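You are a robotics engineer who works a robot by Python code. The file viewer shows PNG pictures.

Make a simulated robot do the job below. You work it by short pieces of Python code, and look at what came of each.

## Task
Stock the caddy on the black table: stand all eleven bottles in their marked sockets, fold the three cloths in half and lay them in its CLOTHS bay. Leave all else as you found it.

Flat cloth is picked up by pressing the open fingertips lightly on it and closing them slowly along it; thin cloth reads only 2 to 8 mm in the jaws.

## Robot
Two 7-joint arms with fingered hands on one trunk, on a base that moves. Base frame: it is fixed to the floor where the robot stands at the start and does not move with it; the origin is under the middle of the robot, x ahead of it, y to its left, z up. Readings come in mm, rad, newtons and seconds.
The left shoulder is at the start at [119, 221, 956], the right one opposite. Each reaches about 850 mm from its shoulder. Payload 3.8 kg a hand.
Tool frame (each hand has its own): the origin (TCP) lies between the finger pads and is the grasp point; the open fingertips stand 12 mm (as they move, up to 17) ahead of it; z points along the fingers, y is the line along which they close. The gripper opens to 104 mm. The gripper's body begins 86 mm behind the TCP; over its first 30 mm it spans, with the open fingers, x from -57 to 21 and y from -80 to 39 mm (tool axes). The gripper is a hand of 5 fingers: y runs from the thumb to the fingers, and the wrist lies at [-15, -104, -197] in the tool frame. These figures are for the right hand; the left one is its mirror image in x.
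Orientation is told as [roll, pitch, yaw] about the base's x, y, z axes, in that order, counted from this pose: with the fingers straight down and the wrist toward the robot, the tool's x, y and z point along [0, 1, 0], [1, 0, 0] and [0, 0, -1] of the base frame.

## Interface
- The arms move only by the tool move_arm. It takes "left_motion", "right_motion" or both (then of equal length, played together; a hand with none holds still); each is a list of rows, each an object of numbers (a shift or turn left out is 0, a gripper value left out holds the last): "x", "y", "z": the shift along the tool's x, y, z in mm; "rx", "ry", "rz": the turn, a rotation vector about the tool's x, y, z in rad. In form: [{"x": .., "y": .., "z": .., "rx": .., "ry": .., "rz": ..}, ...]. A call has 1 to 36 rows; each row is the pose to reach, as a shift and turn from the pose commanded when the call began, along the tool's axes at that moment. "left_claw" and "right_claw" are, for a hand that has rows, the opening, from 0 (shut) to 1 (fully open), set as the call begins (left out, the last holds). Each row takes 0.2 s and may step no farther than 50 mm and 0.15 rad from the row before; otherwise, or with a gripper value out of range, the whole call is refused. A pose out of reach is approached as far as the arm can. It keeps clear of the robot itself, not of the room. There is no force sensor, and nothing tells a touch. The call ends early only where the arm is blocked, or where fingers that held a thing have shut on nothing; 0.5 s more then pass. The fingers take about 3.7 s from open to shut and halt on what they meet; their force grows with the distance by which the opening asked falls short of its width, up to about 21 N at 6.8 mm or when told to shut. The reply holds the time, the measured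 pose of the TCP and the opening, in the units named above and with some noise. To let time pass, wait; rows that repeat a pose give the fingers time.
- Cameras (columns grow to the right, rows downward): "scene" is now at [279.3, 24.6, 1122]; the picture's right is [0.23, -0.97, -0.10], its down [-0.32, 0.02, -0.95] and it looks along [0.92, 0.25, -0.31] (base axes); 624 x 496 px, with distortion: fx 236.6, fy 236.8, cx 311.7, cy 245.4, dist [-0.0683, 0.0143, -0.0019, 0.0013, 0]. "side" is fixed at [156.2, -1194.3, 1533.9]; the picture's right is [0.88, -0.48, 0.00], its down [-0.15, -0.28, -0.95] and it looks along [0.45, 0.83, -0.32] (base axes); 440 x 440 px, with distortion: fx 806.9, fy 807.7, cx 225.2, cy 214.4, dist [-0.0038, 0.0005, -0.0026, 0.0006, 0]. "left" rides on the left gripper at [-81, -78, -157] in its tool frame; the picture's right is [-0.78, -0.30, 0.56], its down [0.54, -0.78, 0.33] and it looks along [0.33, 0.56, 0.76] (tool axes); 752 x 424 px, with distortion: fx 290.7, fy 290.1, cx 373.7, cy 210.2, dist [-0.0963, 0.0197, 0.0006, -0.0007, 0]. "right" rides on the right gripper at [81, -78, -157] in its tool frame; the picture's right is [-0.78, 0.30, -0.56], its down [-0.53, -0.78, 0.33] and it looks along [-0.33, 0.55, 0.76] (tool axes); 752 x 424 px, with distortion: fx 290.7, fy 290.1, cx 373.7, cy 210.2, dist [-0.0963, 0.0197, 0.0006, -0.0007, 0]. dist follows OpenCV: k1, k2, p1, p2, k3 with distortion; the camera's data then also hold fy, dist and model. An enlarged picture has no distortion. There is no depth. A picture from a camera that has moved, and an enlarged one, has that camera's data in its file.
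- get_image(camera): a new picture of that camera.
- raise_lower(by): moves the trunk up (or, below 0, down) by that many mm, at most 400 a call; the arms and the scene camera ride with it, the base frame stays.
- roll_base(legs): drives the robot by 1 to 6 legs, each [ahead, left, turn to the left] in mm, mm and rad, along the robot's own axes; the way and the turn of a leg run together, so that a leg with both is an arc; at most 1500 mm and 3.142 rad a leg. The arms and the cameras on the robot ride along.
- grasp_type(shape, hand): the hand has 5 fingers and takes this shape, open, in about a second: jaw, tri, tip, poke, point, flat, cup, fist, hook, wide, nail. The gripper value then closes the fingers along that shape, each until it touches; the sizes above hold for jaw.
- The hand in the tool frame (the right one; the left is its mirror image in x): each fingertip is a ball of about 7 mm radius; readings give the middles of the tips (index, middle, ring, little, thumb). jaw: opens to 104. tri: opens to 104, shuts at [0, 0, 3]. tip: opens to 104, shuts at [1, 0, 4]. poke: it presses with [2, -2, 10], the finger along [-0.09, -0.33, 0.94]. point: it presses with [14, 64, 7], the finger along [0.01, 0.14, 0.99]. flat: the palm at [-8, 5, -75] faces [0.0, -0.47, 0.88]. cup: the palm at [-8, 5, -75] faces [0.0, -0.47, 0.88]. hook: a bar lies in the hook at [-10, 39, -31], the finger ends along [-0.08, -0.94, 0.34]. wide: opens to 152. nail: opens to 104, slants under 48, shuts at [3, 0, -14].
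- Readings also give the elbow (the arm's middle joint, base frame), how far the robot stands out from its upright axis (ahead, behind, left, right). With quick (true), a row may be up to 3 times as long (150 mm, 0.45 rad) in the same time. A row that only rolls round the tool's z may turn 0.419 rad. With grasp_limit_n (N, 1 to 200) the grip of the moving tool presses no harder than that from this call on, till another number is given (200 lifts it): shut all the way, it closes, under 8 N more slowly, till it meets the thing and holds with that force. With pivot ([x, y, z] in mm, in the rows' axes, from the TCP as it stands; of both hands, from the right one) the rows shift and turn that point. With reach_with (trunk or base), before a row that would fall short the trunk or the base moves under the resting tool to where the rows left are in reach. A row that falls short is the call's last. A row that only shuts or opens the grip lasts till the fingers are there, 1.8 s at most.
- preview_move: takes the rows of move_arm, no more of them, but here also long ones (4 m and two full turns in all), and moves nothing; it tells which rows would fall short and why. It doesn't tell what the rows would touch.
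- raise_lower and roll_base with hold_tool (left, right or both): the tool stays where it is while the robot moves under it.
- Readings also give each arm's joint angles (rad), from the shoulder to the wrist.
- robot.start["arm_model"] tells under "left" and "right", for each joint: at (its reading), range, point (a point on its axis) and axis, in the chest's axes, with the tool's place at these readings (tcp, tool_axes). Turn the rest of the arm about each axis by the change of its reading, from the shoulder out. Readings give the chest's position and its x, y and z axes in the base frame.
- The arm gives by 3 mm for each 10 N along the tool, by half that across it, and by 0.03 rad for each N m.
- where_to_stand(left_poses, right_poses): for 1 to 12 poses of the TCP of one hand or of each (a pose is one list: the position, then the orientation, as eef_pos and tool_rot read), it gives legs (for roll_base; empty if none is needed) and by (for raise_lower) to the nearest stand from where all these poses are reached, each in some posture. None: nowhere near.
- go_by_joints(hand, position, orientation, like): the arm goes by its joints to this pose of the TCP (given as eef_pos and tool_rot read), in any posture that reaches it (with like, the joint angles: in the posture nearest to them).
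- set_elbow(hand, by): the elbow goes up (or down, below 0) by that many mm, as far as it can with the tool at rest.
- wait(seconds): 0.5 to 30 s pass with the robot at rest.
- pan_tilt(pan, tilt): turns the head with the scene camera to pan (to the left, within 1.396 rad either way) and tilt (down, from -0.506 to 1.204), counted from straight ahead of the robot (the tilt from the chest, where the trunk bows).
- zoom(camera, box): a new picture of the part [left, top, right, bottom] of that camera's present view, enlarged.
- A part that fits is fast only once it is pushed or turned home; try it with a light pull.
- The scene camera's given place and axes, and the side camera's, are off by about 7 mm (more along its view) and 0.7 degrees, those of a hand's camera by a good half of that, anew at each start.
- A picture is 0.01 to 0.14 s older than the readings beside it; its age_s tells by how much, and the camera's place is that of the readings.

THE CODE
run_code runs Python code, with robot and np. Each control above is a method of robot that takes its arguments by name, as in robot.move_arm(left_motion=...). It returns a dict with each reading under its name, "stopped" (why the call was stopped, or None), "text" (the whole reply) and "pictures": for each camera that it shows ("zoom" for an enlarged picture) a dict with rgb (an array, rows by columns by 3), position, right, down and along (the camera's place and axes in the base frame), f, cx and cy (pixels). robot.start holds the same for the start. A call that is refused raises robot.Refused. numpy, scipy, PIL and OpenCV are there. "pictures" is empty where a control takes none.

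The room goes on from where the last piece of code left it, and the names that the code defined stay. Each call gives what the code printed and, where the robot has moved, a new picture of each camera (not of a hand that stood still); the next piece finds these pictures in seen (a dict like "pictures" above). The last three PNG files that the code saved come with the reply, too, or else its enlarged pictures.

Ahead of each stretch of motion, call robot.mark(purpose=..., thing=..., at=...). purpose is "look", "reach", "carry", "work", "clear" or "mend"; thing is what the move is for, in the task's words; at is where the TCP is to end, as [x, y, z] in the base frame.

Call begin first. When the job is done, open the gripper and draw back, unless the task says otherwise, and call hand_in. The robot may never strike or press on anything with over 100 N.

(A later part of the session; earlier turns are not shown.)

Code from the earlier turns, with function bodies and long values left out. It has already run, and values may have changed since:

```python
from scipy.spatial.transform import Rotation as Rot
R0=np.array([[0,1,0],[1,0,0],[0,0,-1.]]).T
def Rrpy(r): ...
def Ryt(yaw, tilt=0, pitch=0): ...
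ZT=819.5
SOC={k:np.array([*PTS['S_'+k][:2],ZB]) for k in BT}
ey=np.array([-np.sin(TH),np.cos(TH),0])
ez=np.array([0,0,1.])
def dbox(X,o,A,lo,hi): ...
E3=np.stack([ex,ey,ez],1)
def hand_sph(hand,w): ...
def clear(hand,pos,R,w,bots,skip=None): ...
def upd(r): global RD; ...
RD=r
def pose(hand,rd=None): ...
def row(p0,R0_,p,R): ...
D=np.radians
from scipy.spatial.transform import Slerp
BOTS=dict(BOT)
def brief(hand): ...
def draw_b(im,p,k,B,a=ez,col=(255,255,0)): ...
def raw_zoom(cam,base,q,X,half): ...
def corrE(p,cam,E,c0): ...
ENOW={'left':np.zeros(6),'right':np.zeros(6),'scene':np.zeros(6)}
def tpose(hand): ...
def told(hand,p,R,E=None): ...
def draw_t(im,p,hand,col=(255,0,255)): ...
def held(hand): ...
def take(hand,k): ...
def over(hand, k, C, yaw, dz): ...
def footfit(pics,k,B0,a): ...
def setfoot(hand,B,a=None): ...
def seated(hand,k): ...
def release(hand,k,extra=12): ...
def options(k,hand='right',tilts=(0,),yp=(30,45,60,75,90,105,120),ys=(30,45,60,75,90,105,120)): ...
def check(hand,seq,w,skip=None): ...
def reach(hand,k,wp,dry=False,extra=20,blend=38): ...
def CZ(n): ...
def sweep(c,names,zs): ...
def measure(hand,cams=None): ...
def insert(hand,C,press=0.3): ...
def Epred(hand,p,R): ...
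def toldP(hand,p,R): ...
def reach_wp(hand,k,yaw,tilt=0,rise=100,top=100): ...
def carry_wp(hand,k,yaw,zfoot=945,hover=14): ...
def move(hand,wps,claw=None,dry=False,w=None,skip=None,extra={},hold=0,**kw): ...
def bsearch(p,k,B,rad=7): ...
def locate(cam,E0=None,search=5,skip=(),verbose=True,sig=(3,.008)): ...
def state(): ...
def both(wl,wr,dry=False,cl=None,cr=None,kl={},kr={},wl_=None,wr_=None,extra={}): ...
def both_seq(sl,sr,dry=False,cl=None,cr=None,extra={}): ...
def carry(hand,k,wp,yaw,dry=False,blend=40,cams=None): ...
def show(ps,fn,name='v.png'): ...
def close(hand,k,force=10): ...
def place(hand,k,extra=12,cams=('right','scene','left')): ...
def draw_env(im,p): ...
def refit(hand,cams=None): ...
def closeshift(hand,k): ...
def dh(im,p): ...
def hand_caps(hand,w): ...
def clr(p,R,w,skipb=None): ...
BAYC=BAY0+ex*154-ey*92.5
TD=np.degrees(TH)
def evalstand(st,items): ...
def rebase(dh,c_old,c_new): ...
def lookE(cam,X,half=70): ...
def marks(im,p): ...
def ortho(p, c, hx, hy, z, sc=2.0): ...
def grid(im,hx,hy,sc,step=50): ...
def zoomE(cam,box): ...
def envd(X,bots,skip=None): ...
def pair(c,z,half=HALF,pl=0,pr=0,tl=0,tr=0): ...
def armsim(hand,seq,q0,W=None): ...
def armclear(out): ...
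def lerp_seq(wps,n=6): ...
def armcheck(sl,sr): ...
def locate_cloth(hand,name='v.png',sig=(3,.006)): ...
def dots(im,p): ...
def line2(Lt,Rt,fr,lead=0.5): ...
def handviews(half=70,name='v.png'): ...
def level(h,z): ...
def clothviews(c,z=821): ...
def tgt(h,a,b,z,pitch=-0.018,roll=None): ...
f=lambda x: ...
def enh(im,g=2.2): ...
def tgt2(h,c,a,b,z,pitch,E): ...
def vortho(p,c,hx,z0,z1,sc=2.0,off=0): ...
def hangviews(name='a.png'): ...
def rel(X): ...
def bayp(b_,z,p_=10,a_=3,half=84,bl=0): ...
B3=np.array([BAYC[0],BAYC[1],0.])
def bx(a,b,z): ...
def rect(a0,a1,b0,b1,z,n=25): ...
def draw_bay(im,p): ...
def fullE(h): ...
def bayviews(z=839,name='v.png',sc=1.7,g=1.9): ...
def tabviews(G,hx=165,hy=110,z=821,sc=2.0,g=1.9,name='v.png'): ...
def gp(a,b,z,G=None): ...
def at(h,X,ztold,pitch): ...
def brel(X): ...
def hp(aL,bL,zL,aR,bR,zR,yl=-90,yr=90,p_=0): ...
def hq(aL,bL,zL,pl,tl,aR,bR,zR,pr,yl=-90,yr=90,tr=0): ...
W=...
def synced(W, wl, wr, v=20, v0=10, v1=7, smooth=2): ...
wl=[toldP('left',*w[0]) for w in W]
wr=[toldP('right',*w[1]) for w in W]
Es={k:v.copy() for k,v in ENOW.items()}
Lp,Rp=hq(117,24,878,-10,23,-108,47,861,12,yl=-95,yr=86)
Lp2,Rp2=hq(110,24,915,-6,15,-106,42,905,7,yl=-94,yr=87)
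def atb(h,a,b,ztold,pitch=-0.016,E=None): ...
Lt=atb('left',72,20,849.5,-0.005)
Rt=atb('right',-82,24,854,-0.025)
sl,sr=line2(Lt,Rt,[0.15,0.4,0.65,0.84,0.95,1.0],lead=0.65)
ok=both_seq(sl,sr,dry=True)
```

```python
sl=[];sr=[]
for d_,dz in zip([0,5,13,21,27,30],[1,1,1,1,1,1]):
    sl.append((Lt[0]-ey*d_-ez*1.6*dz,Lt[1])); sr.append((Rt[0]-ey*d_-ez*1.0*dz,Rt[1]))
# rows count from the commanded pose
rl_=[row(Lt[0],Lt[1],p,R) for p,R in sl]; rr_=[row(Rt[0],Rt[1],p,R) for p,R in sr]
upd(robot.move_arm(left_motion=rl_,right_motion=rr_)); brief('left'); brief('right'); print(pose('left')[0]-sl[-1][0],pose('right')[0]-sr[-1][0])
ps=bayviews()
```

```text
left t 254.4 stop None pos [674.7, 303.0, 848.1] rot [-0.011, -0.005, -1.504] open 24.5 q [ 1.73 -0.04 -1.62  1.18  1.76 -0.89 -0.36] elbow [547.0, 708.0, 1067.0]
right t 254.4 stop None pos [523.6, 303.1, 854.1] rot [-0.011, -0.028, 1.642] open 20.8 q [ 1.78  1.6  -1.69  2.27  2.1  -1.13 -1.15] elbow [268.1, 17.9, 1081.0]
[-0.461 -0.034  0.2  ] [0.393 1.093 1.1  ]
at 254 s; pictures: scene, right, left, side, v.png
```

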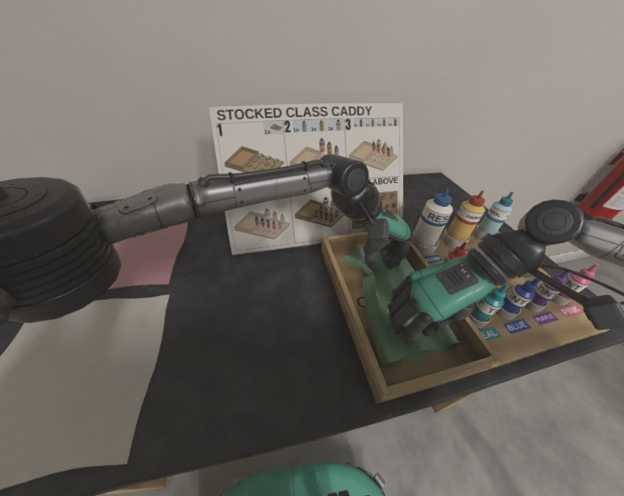

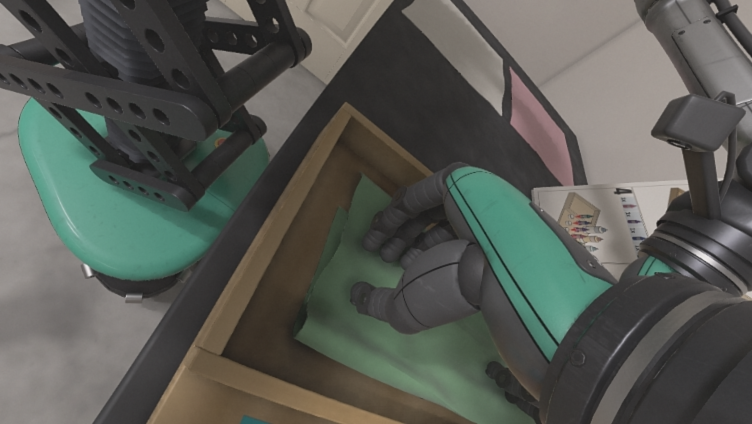

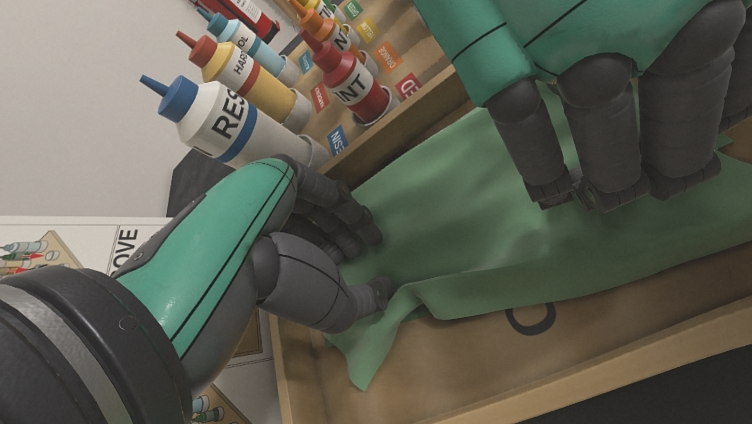

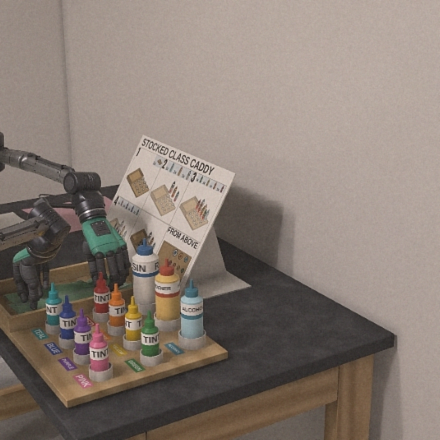

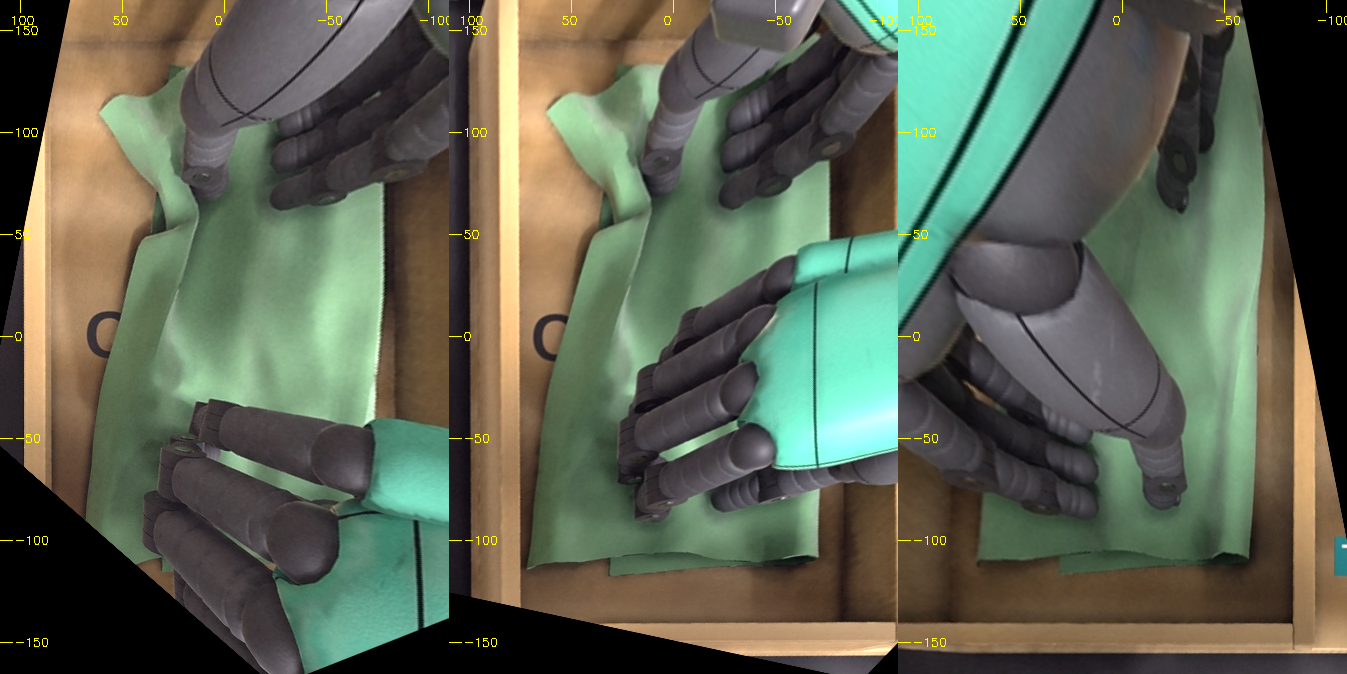

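```python
for w in (30,36):
    print(w,[ (b_,clear('left',bx(72,b_,852),Ryt(D(TD-90)),w,BOTS)[0],clear('right',bx(-85,b_,853),Ryt(D(TD+90)),w,BOTS)[0]) for b_ in (30,35,40,45)])
def wallclear(h,p,R,w):
    Pp,r_=hand_sph(h,w); X=Pp@R.T+p
    return round(float((np.min([dbox(X,B3,E3,lo,hi) for lo,hi in [([-154,85,ZT],[155,94,867]),([-154,-94,ZT],[155,-85,867]),([-154,-94,ZT],[-146,94,867]),([147,-94,ZT],[155,94,867])]],0)-r_).min()),1)
for w in (5,20,30,36,44):
    print(w,[ (b_,wallclear('left',bx(72,b_,849),Ryt(D(TD-90)),w),wallclear('right',bx(-85,b_,849),Ryt(D(TD+90)),w)) for b_ in (30,35,40,45)])
Lh=atb('left',72,30,880,-0.01); Rh=atb('right',-86,34,880,-0.02)
sl,sr=[],[]
for h,(p1,R1),sq in(('left',Lh,sl),('right',Rh,sr)):
    p0,R0_=pose(h)
    for u,t in zip([0,0.03,0.25,0.65,0.92,1],[0.15,0.55,0.9,1.05,1.03,1]):
        sq.append((p0+(p1-p0)*np.array([u,u,t]),Slerp([0,1],Rot.from_matrix([R0_,R1]))(u).as_matrix()))
ok=both_seq(sl,sr,dry=True,cl=34/104,cr=34/104)
if ok:
    robot.mark(purpose='mend',thing='green cloth',at=[float(v) for v in Lh[0]])
    both_seq(sl,sr,cl=35/104,cr=35/104); ps=bayviews()
    a=zoomE('left',[280,100,752,424]); b=zoomE('right',[150,90,580,424])
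    show([a,b],lambda im,p:(draw_bay(im,p),draw_t(im,p,'left'),draw_t(im,p,'right')),'a.png'); print(ENOW)
```

```text
30 [(30, 3.5, 4.5), (35, 3.5, 4.5), (40, 3.5, 3.2), (45, 3.5, -1.5)]
36 [(30, 3.5, 4.5), (35, 3.5, 4.5), (40, 3.5, 1.1), (45, 2.7, -3.4)]
5 [(30, 24.1, 13.1), (35, 22.7, 9.0), (40, 18.1, 5.5), (45, 13.6, 2.9)]
20 [(30, 22.3, 9.7), (35, 17.6, 6.0), (40, 12.6, 3.3), (45, 7.7, -0.2)]
30 [(30, 18.6, 7.6), (35, 13.6, 4.4), (40, 8.7, 0.7), (45, 3.8, -2.4)]
36 [(30, 16.2, 6.4), (35, 11.3, 3.3), (40, 6.3, -0.7), (45, 1.5, -4.3)]
44 [(30, 13.0, 5.0), (35, 8.1, 1.1), (40, 3.2, -2.2), (45, -1.5, -7.2)]
L hand 0cad 9cad 21cad 29cad 26cad 23cad
R hand 3cad 10cad 20cad 27cad 21cad 18cad
between [51, 53, 55, 56, 57, 57]
every row is in reach
left t 256.0 stop None pos [673.2, 342.7, 879.1] rot [0.0, -0.009, -1.506] open 35.6 q [ 1.8   0.11 -1.6   1.35  1.78 -0.91 -0.32] elbow [550.9, 752.0, 1085.0]
miss [ 0.6 -0.2 -0.9]
right t 256.0 stop None pos [516.7, 341.5, 878.9] rot [-0.007, -0.021, 1.644] open 36.3 q [ 1.81  1.53 -1.63  2.35  2.08 -1.12 -0.98] elbow [289.0, 19.1, 1082.8]
miss [ 0.3 -0.2 -1.1]
{'left': array([ 0.994, -1.568, -1.573,  0.005, -0.004, -0.004]), 'right': array([-0.578, -6.206, -3.365, -0.013,  0.004, -0.007]), 'scene': array([0., 0., 0., 0., 0., 0.]), 'side': array([0., 0., 0., 0., 0., 0.])}
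at 256 s; pictures: scene, right, left, side, v.png, a.png
```

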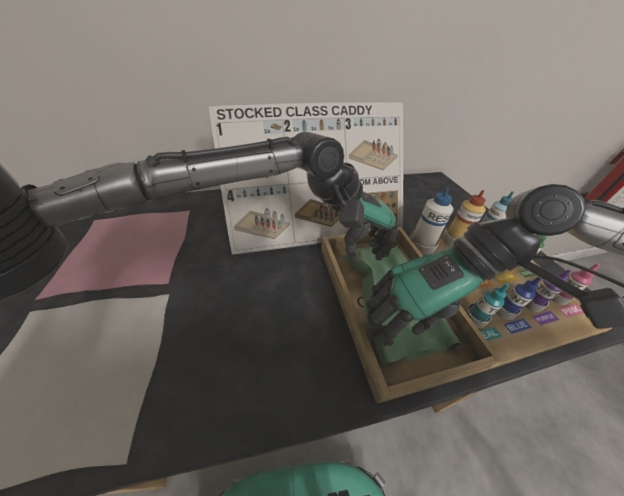

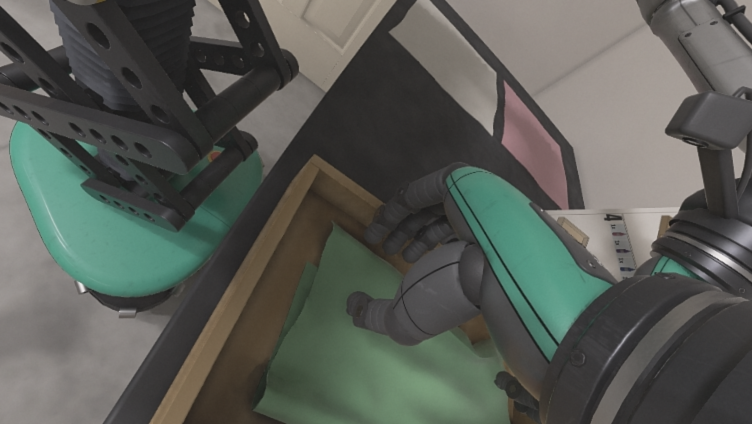

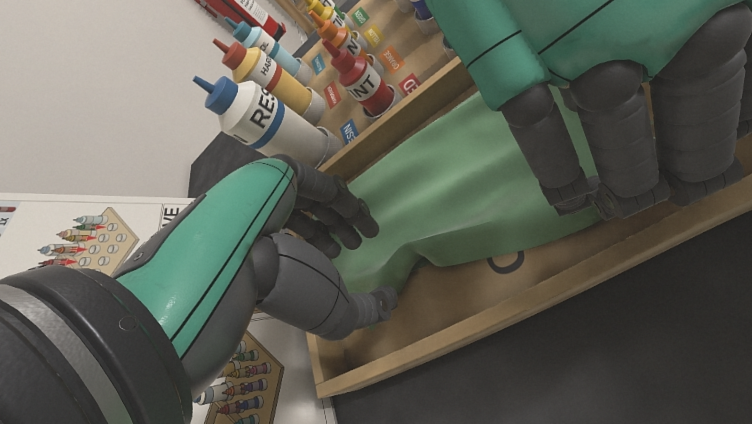

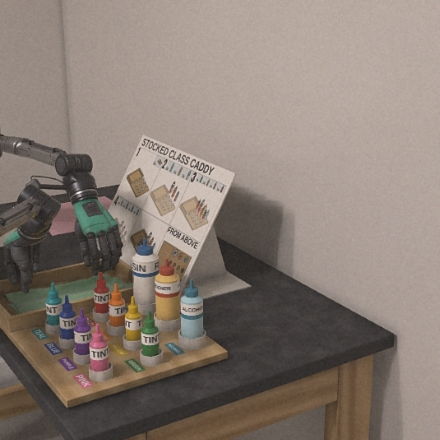

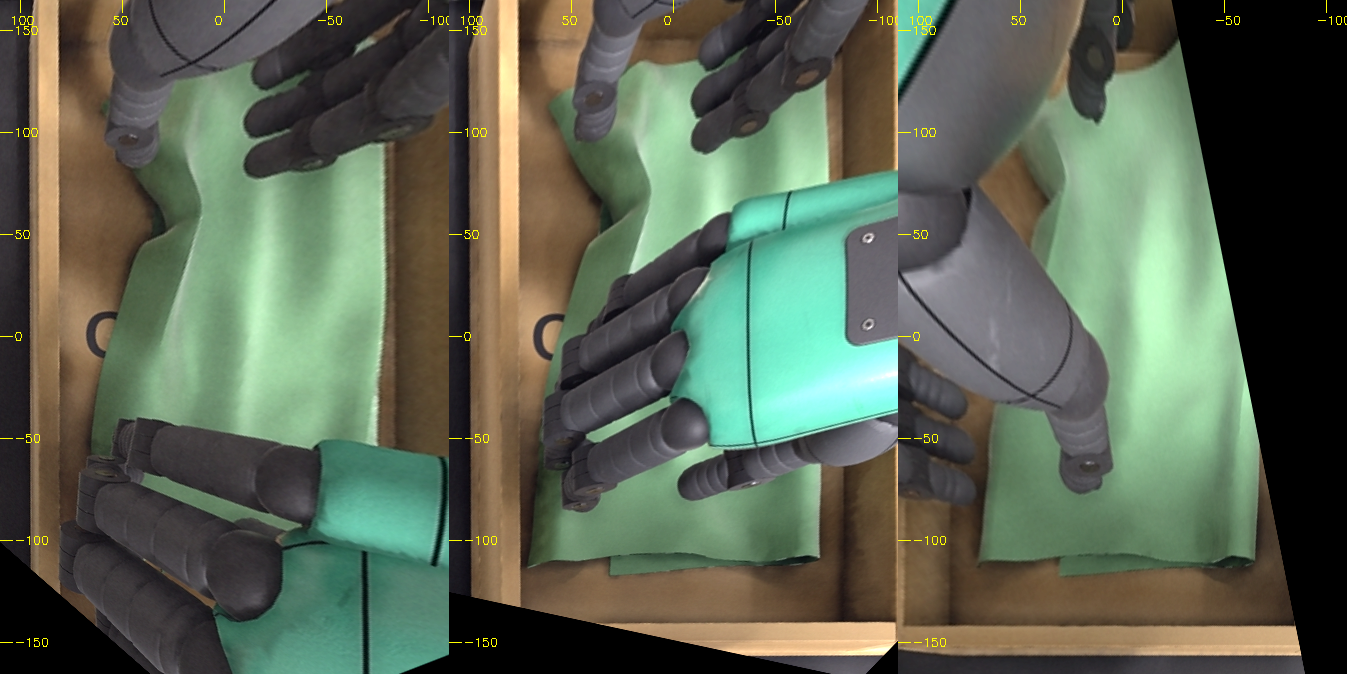

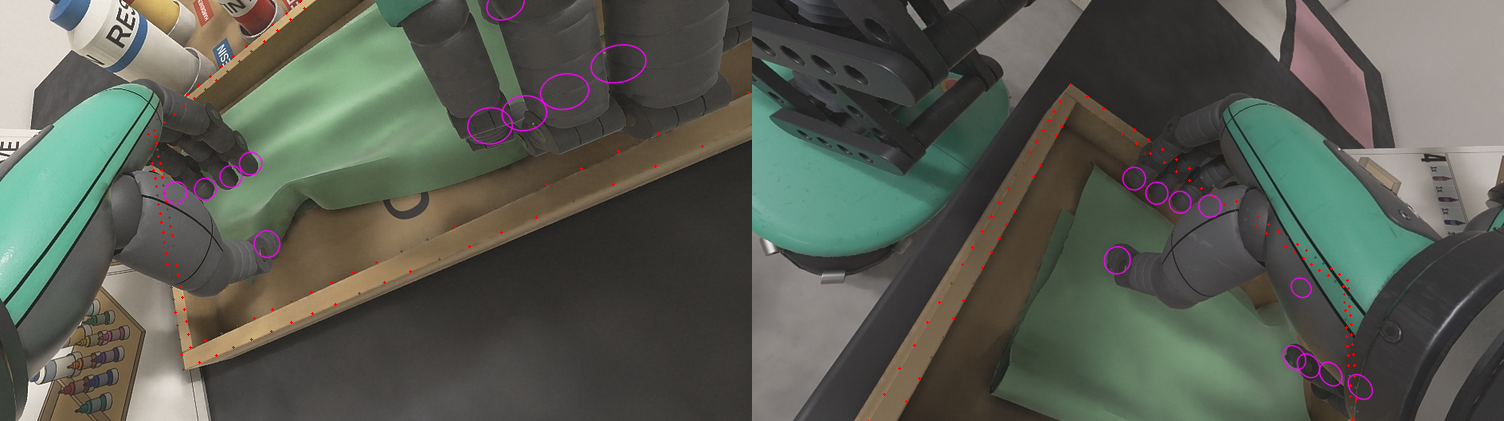

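```python
Lt=atb('left',76,26,847.8,0.03); Rt=atb('right',-93,39,852.0,0.0)
sl,sr=line2(Lt,Rt,[0.3,0.62,0.86,0.97,1.0],lead=0.62)
robot.mark(purpose='mend',thing='green cloth',at=[float(v) for v in Lt[0]])
both_seq(sl,sr,cl=37/104,cr=28/104); print(RD['left_fingertips'],RD['right_fingertips'])
handviews(50,'a.png')
```

```text
left t 257.4 stop None pos [676.2, 339.5, 849.0] rot [-0.008, 0.023, -1.506] open 37.2 q [ 1.75  0.07 -1.63  1.29  1.76 -0.91 -0.35] elbow [551.0, 740.0, 1071.1]
miss [-0.7  0.3  1.2]
right t 257.4 stop None pos [508.9, 345.5, 852.8] rot [-0.002, 0.0, 1.642] open 26.7 q [ 1.76  1.52 -1.66  2.37  2.   -1.07 -0.96] elbow [290.0, 20.0, 1080.1]
miss [-0.1 -0.8  0.8]
[[-5.8, 25.3, 3.7], [11.4, 25.8, 4.0], [28.6, 26.4, 0.0], [42.9, 27.9, -12.3], [0.2, -25.0, 3.4]] [[5.2, 20.7, 3.3], [-10.6, 19.6, 4.2], [-28.0, 20.9, -0.7], [-43.0, 22.6, -11.9], [-0.8, -19.5, 2.6]]
at 258 s; pictures: scene, right, left, side, a.png
```

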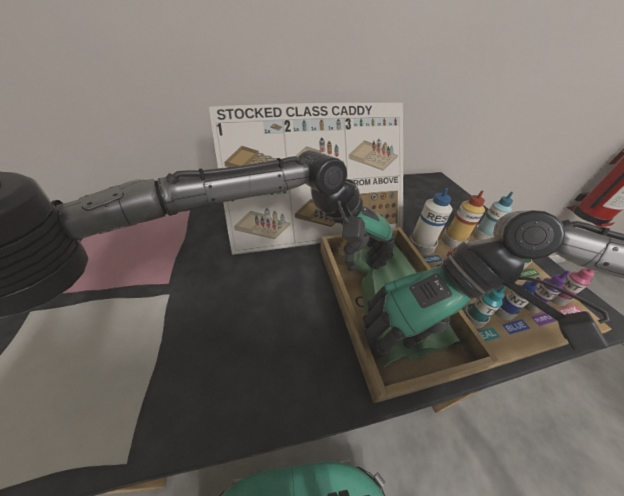

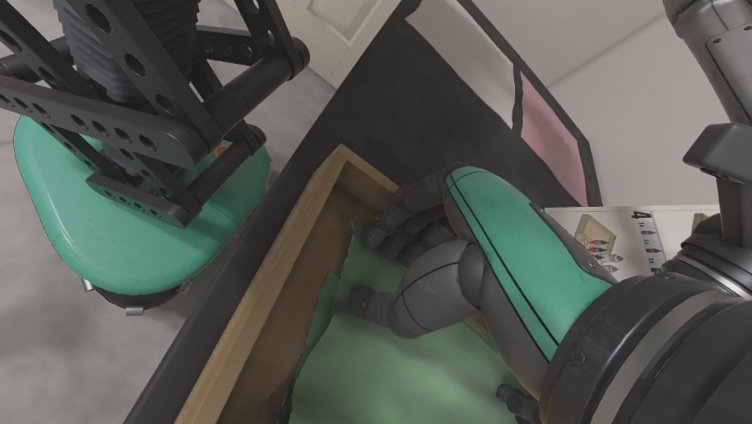

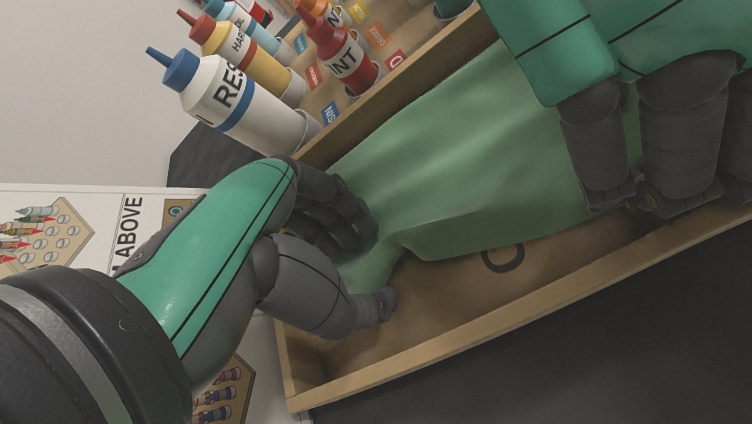

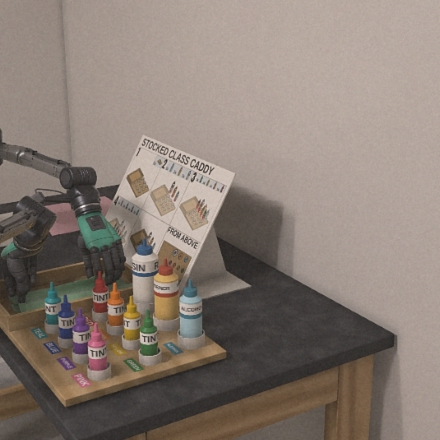

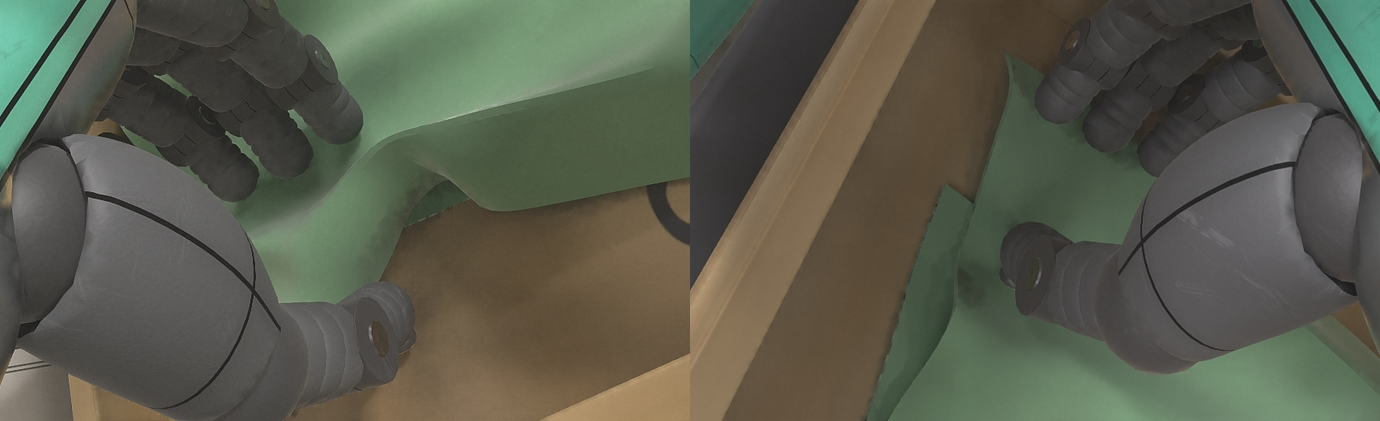

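```python
rl_=[dict(z=0.)]*5; rr_=[dict(y=y,z=0.6) for y in (-1.,-2.,-3.,-3.,-3.)]
upd(robot.move_arm(left_motion=rl_,right_motion=rr_,left_claw=13/104,right_claw=13/104))
brief('left');brief('right');print(RD['left_fingertips'],RD['right_fingertips'])
handviews(45,'a.png')
```

```text
left t 259.5 stop None pos [676.5, 339.9, 848.6] rot [-0.008, 0.025, -1.506] open 13.0 q [ 1.75  0.07 -1.63  1.29  1.76 -0.91 -0.35] elbow [551.0, 740.0, 1071.1]
right t 259.5 stop None pos [508.7, 343.6, 852.3] rot [0.0, 0.0, 1.642] open 10.5 q [ 1.75  1.53 -1.66  2.37  2.   -1.07 -0.97] elbow [288.2, 20.1, 1079.9]
[[-6.2, 10.3, 2.7], [11.5, 11.7, 3.2], [27.8, 8.8, -0.4], [43.1, 10.8, -11.7], [-1.1, -4.3, 1.0]] [[5.9, 8.0, 3.8], [-11.8, 11.1, 2.8], [-28.2, 6.8, -0.5], [-41.6, 9.2, -12.5], [-0.2, -7.6, 1.0]]
at 260 s; pictures: scene, right, left, side, a.png
```

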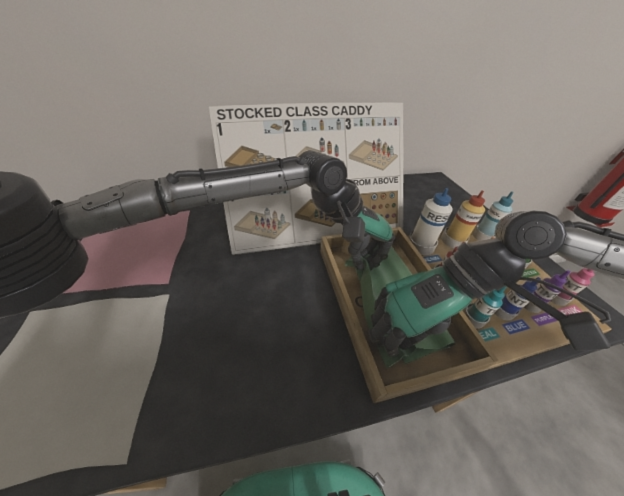

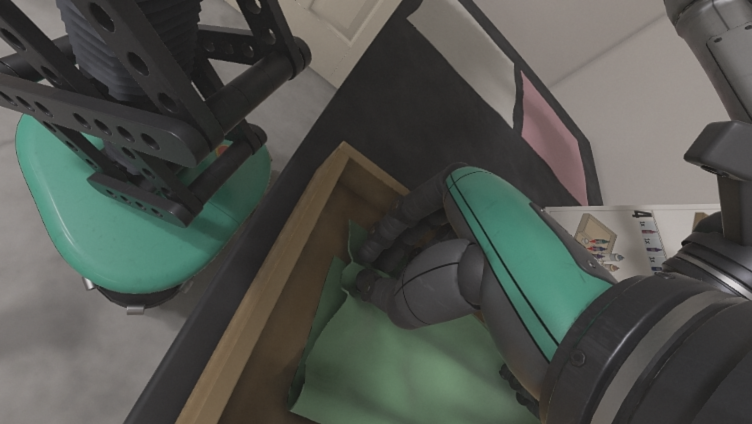

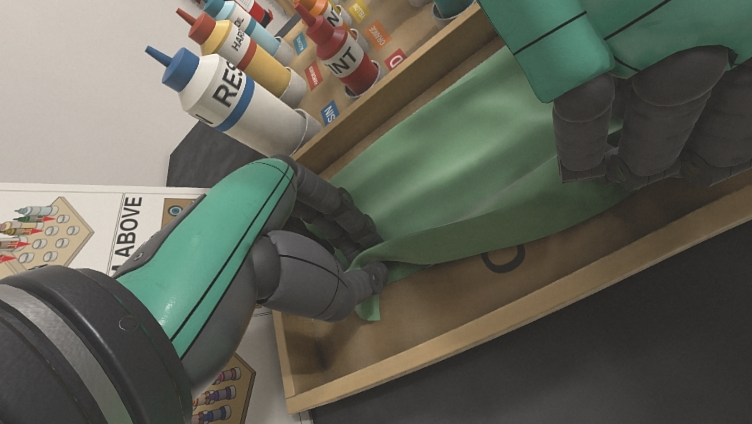

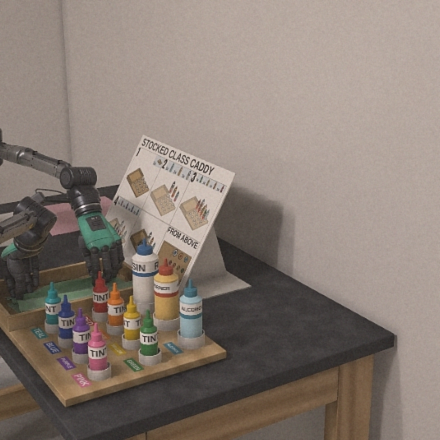

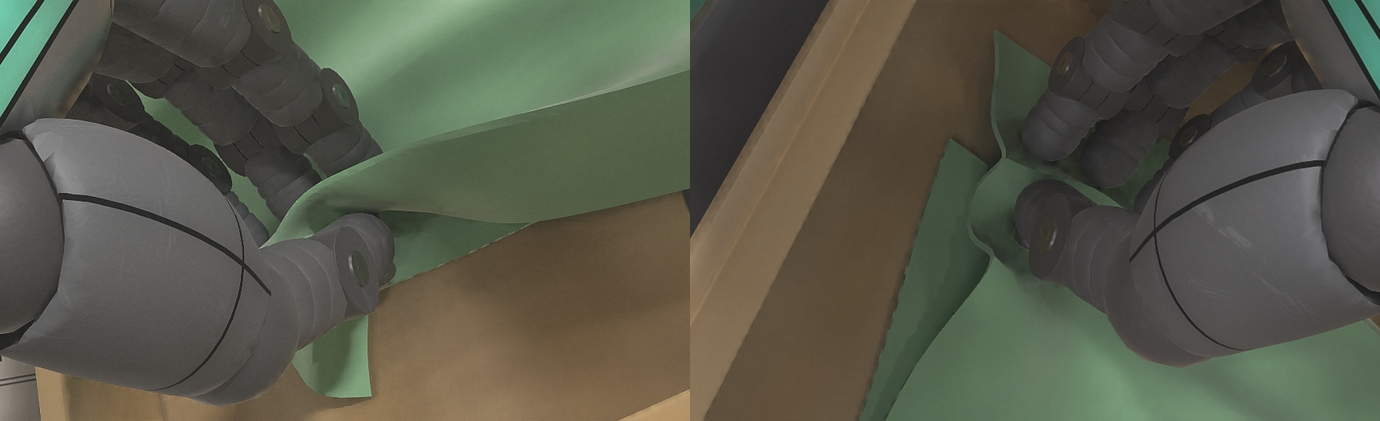

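```python
upd(robot.move_arm(left_motion=[dict(z=-0.5)]*2,right_motion=[dict(z=0.)]*2,left_claw=0.,right_claw=0.))
print(RD['left_opening'],RD['right_opening'],RD['left_fingertips'],RD['right_fingertips'])
handviews(35,'a.png')
rl_=[dict(z=-z,y=z*0.15) for z in (3.,8.,15.,22.,26.)]; rr_=[dict(z=-z,y=-z*0.3) for z in (3.,8.,15.,22.,26.)]
upd(robot.move_arm(left_motion=rl_,right_motion=rr_))
brief('left');brief('right');print(RD['left_fingertips'],RD['right_fingertips'])
handviews(55,'b.png')
```

```text
0.0 6.2 [[-6.5, 4.4, 4.2], [10.5, 5.2, 5.5], [27.6, -1.1, 1.0], [42.7, 2.8, -11.8], [0.1, -8.5, 4.6]] [[5.9, 8.0, 3.8], [-11.0, 7.7, 3.1], [-28.1, 4.4, 0.2], [-41.8, 6.1, -11.7], [1.2, -6.9, 1.1]]
left t 262.8 stop None pos [676.7, 335.2, 874.6] rot [-0.008, 0.023, -1.506] open 0.0 q [ 1.78  0.06 -1.59  1.28  1.77 -0.96 -0.33] elbow [551.2, 735.9, 1082.1]
right t 262.8 stop None pos [509.2, 335.4, 878.2] rot [-0.002, 0.002, 1.642] open 5.9 q [ 1.79  1.56 -1.6   2.37  2.06 -1.14 -0.96] elbow [281.0, 18.9, 1082.9]
[[-6.7, 3.8, 4.9], [11.0, 3.5, 4.8], [27.6, -1.1, 1.0], [42.7, 2.8, -11.8], [1.1, -7.7, 4.4]] [[5.9, 8.0, 3.8], [-11.0, 7.7, 3.1], [-28.1, 4.4, 0.2], [-43.2, 4.7, -11.7], [1.2, -5.7, 0.5]]
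at 263 s; pictures: scene, right, left, side, a.png, b.png
```

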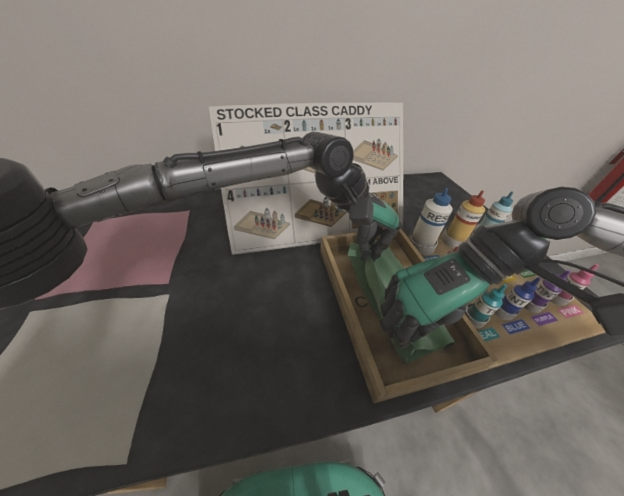

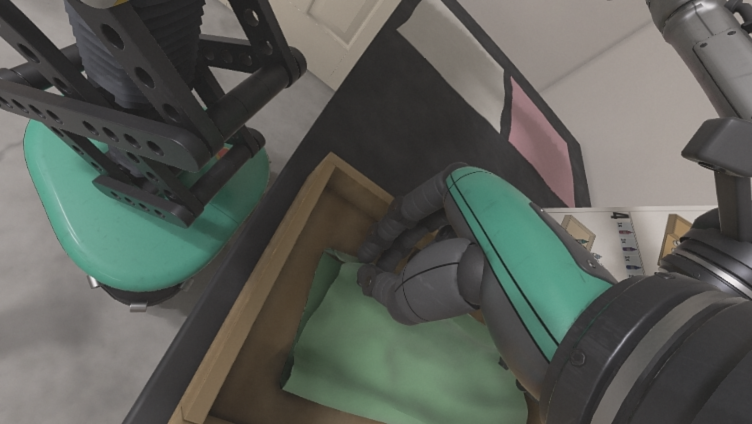

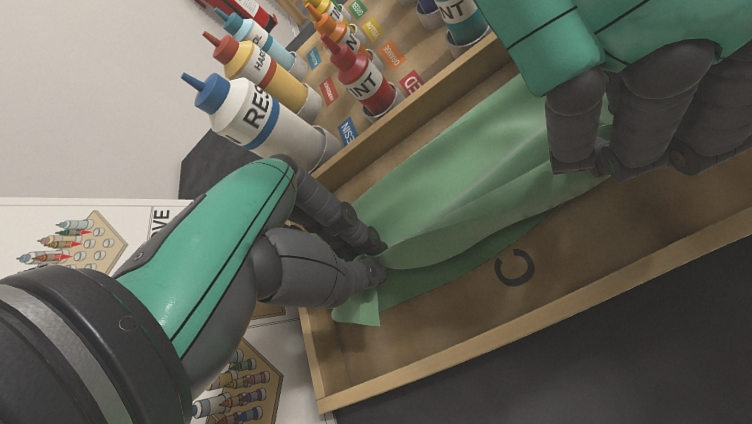

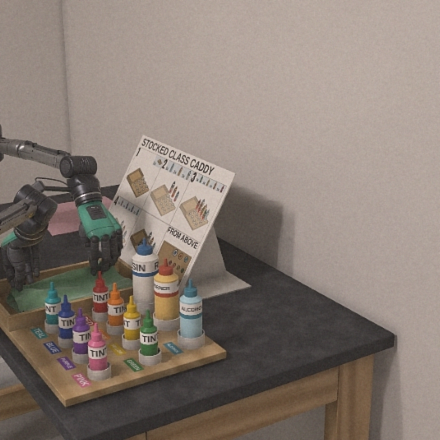

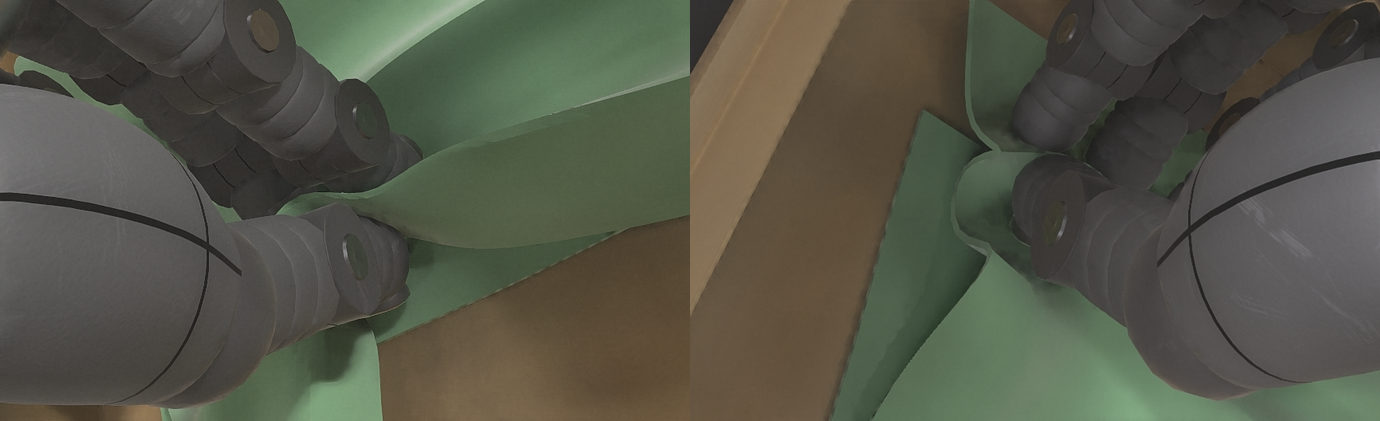

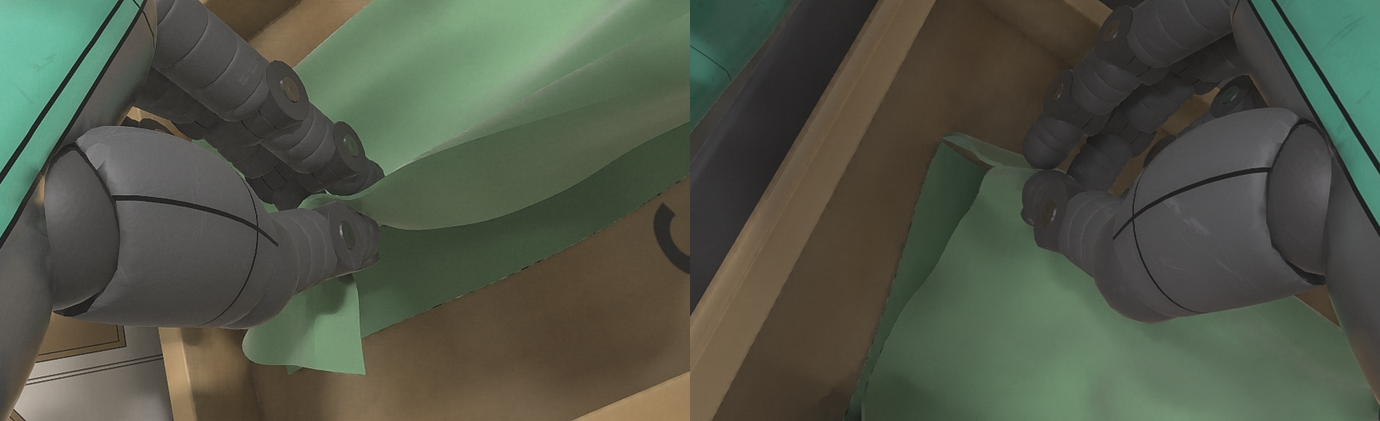

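```python
ps=bayviews(); print(brel(tpose('left')[0]),brel(tpose('right')[0]))
s_=lookE('scene',bx(0,-60,860),230); e=lookE('side',bx(0,-150,870),230)
def dd(im,p):
    draw_bay(im,p)
    for k in BOTS: draw_b(im,p,k,BOTS[k])
show([s_,e],dd,'a.png')
```

```text
[ 75.6  22.  873.1] [-93.3  28.1 874.8]
at 263 s; pictures: v.png, a.png
```

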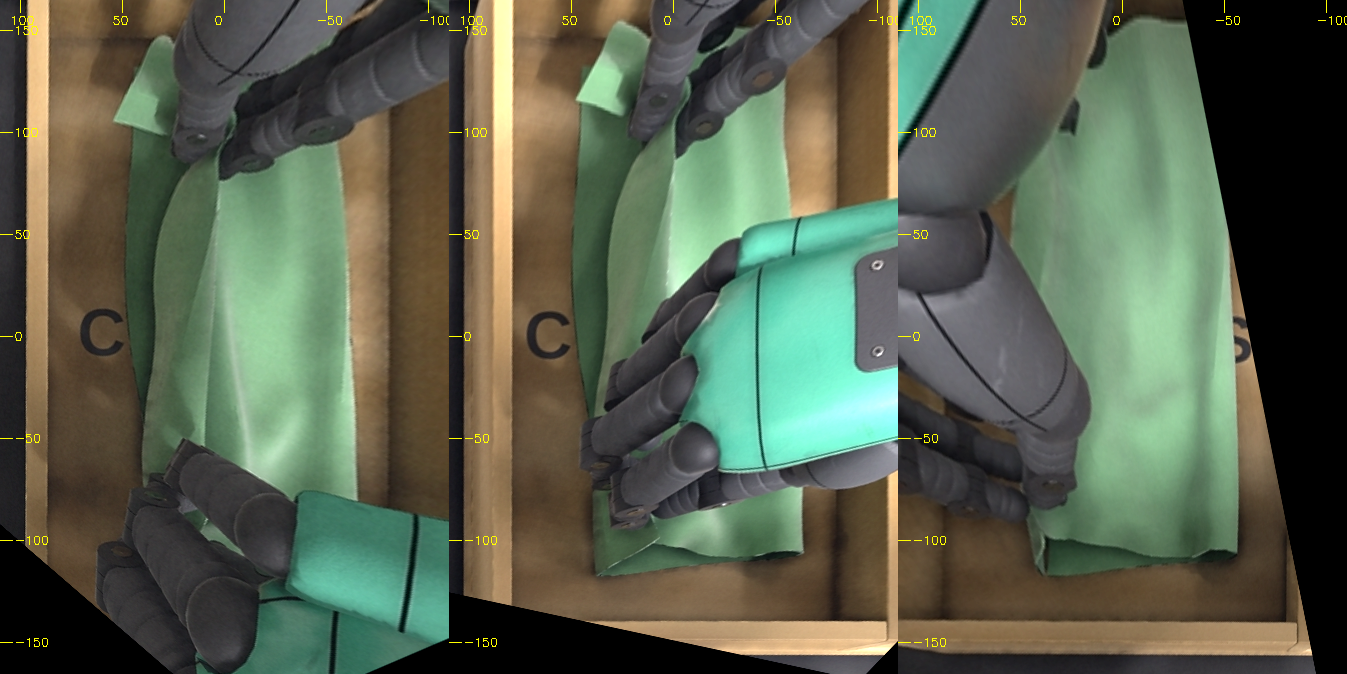

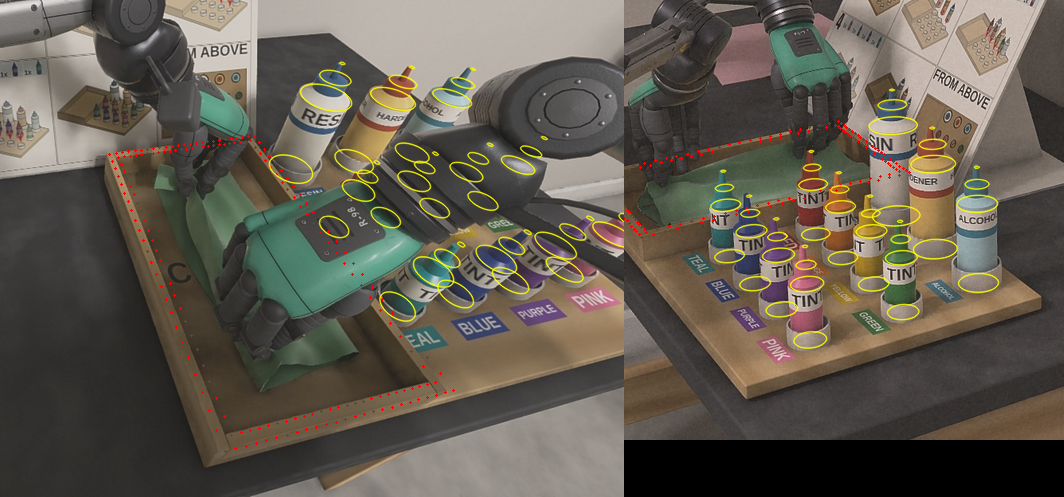

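```python
sh=ey*3.5
BAYC=np.array(BAYC,float); BAYC[:2]+=sh[:2]; B=BAYC[:2].copy(); B3=np.array([B[0],B[1],0.])
for k in BOTS: BOTS[k]=BOTS[k]+sh
for k in SOC: SOC[k]=SOC[k]+sh[:len(SOC[k])]
W=[hq(75,-5,918,5,0,-96,0,912,-5),hq(75,-40,955,16,0,-97,-40,942,-12),hq(75,-60,950,23,0,-98,-62,935,-16),hq(75,-61,932,23,0,-98,-64,915,-16),
   hq(75,-28,930,13,0,-98,-38,914,-9),hq(75,2,908,4,0,-98,-12,896,-3),hq(75,22,874,-4,0,-98,8,872,3)]
wl=[toldP('left',*w[0]) for w in W]; wr=[toldP('right',*w[1]) for w in W]
sl,sr=synced(W,wl,wr,v=19)
ok=both_seq(sl,sr,dry=True); armcheck(sl,sr); print(len(sl),np.linalg.norm(pose('left')[0]-pose('right')[0]),[round(float(np.linalg.norm(a[0]-b[0])),1) for a,b in zip(sl,sr)])
print(max(Rot.from_matrix(a[1].T@b[1]).magnitude() for a,b in zip(sl[:-1],sl[1:])))
```

```text
L hand 29cad 41cad 52cad 58res 56res 49res 34res 27res 29res 40res 53res 51cad 40cad 25cad
R hand 30cad 40cad 47cad 56cad 65cad 64tea 46tea 37tea 41tea 46cad 47cad 41cad 34cad 23cad
between [59, 61, 63, 65, 68, 69, 71, 73, 75, 78, 79, 77, 74, 69]
every row is in reach
left arm 148tab end elbow [ 550.5  731.  1086.9] [ 1.8   0.04 -1.6   1.27  1.77 -0.99 -0.32]
right arm 90tea end elbow [ 257.2   16.9 1082. ] [ 1.79  1.63 -1.63  2.34  2.15 -1.14 -1.11]
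14 167.53880147595666 [167.6, 168.0, 168.5, 168.8, 168.7, 168.9, 169.5, 169.7, 169.9, 170.3, 170.6, 170.7, 170.7, 170.7]
0.100287377702216
at 263 s; pictures: scene, side
```

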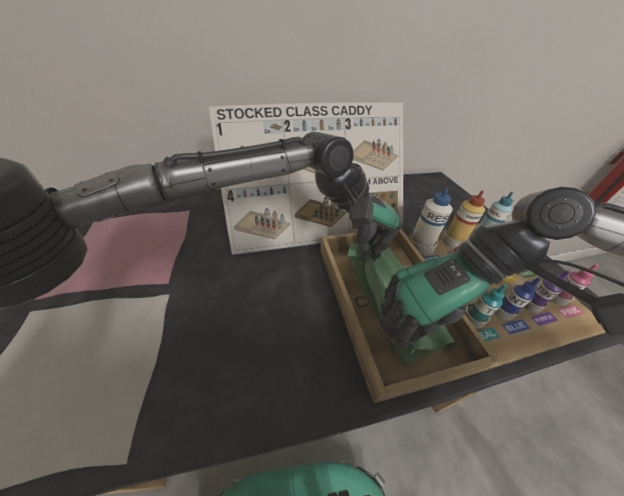

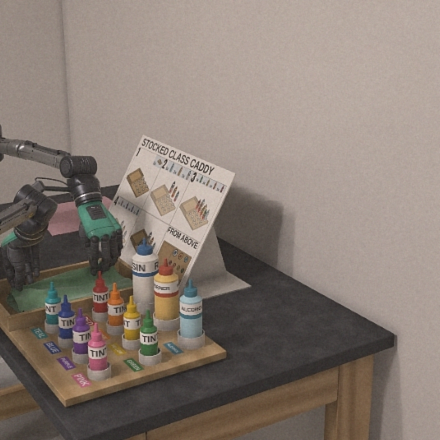

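```python
W=[hq(75,-5,918,5,0,-96,0,912,-5),hq(75,-42,955,16,0,-97,-42,942,-12),hq(75,-68,950,23,0,-98,-70,935,-16),hq(75,-70,930,23,0,-98,-73,913,-16),
   hq(75,-36,930,13,0,-98,-46,914,-9),hq(75,-8,910,3,0,-98,-20,898,-2),hq(75,10,884,-6,0,-98,-2,880,6)]
wl=[toldP('left',*w[0]) for w in W]; wr=[toldP('right',*w[1]) for w in W]
sl,sr=synced(W,wl,wr,v=17)
ok=both_seq(sl,sr,dry=True)
if ok:
    robot.mark(purpose='work',thing='green cloth',at=[float(v) for v in wl[-1][0]])
    both_seq(sl,sr); ps=bayviews(); handviews(70,'a.png')
```

```text
L hand 29cad 40cad 50cad 59res 56res 53res 42res 27res 20res 20res 25res 37res 47res 50cad 40cad 34cad
R hand 30cad 40cad 46cad 53cad 62cad 70cad 57tea 40tea 31tea 30tea 37tea 44cad 46cad 41cad 35cad 30cad
between [59, 61, 63, 64, 67, 69, 69, 71, 72, 74, 77, 79, 78, 75, 72, 70]
every row is in reach
left t 266.4 stop None pos [676.4, 326.4, 885.4] rot [-0.002, 0.105, -1.499] open 0.0 q [ 1.84 -0.03 -1.61  1.19  1.79 -1.03 -0.31] elbow [547.9, 710.1, 1096.9]
miss [-0.3 -0.3 -0.1]
right t 266.4 stop None pos [507.6, 308.4, 882.7] rot [-0.007, -0.114, 1.643] open 1.6 q [ 1.73  1.67 -1.57  2.31  2.23 -1.16 -1.19] elbow [246.7, 16.9, 1083.9]
miss [ 0.3 -0.  -0.8]
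at 267 s; pictures: scene, right, left, side, v.png, a.png
```

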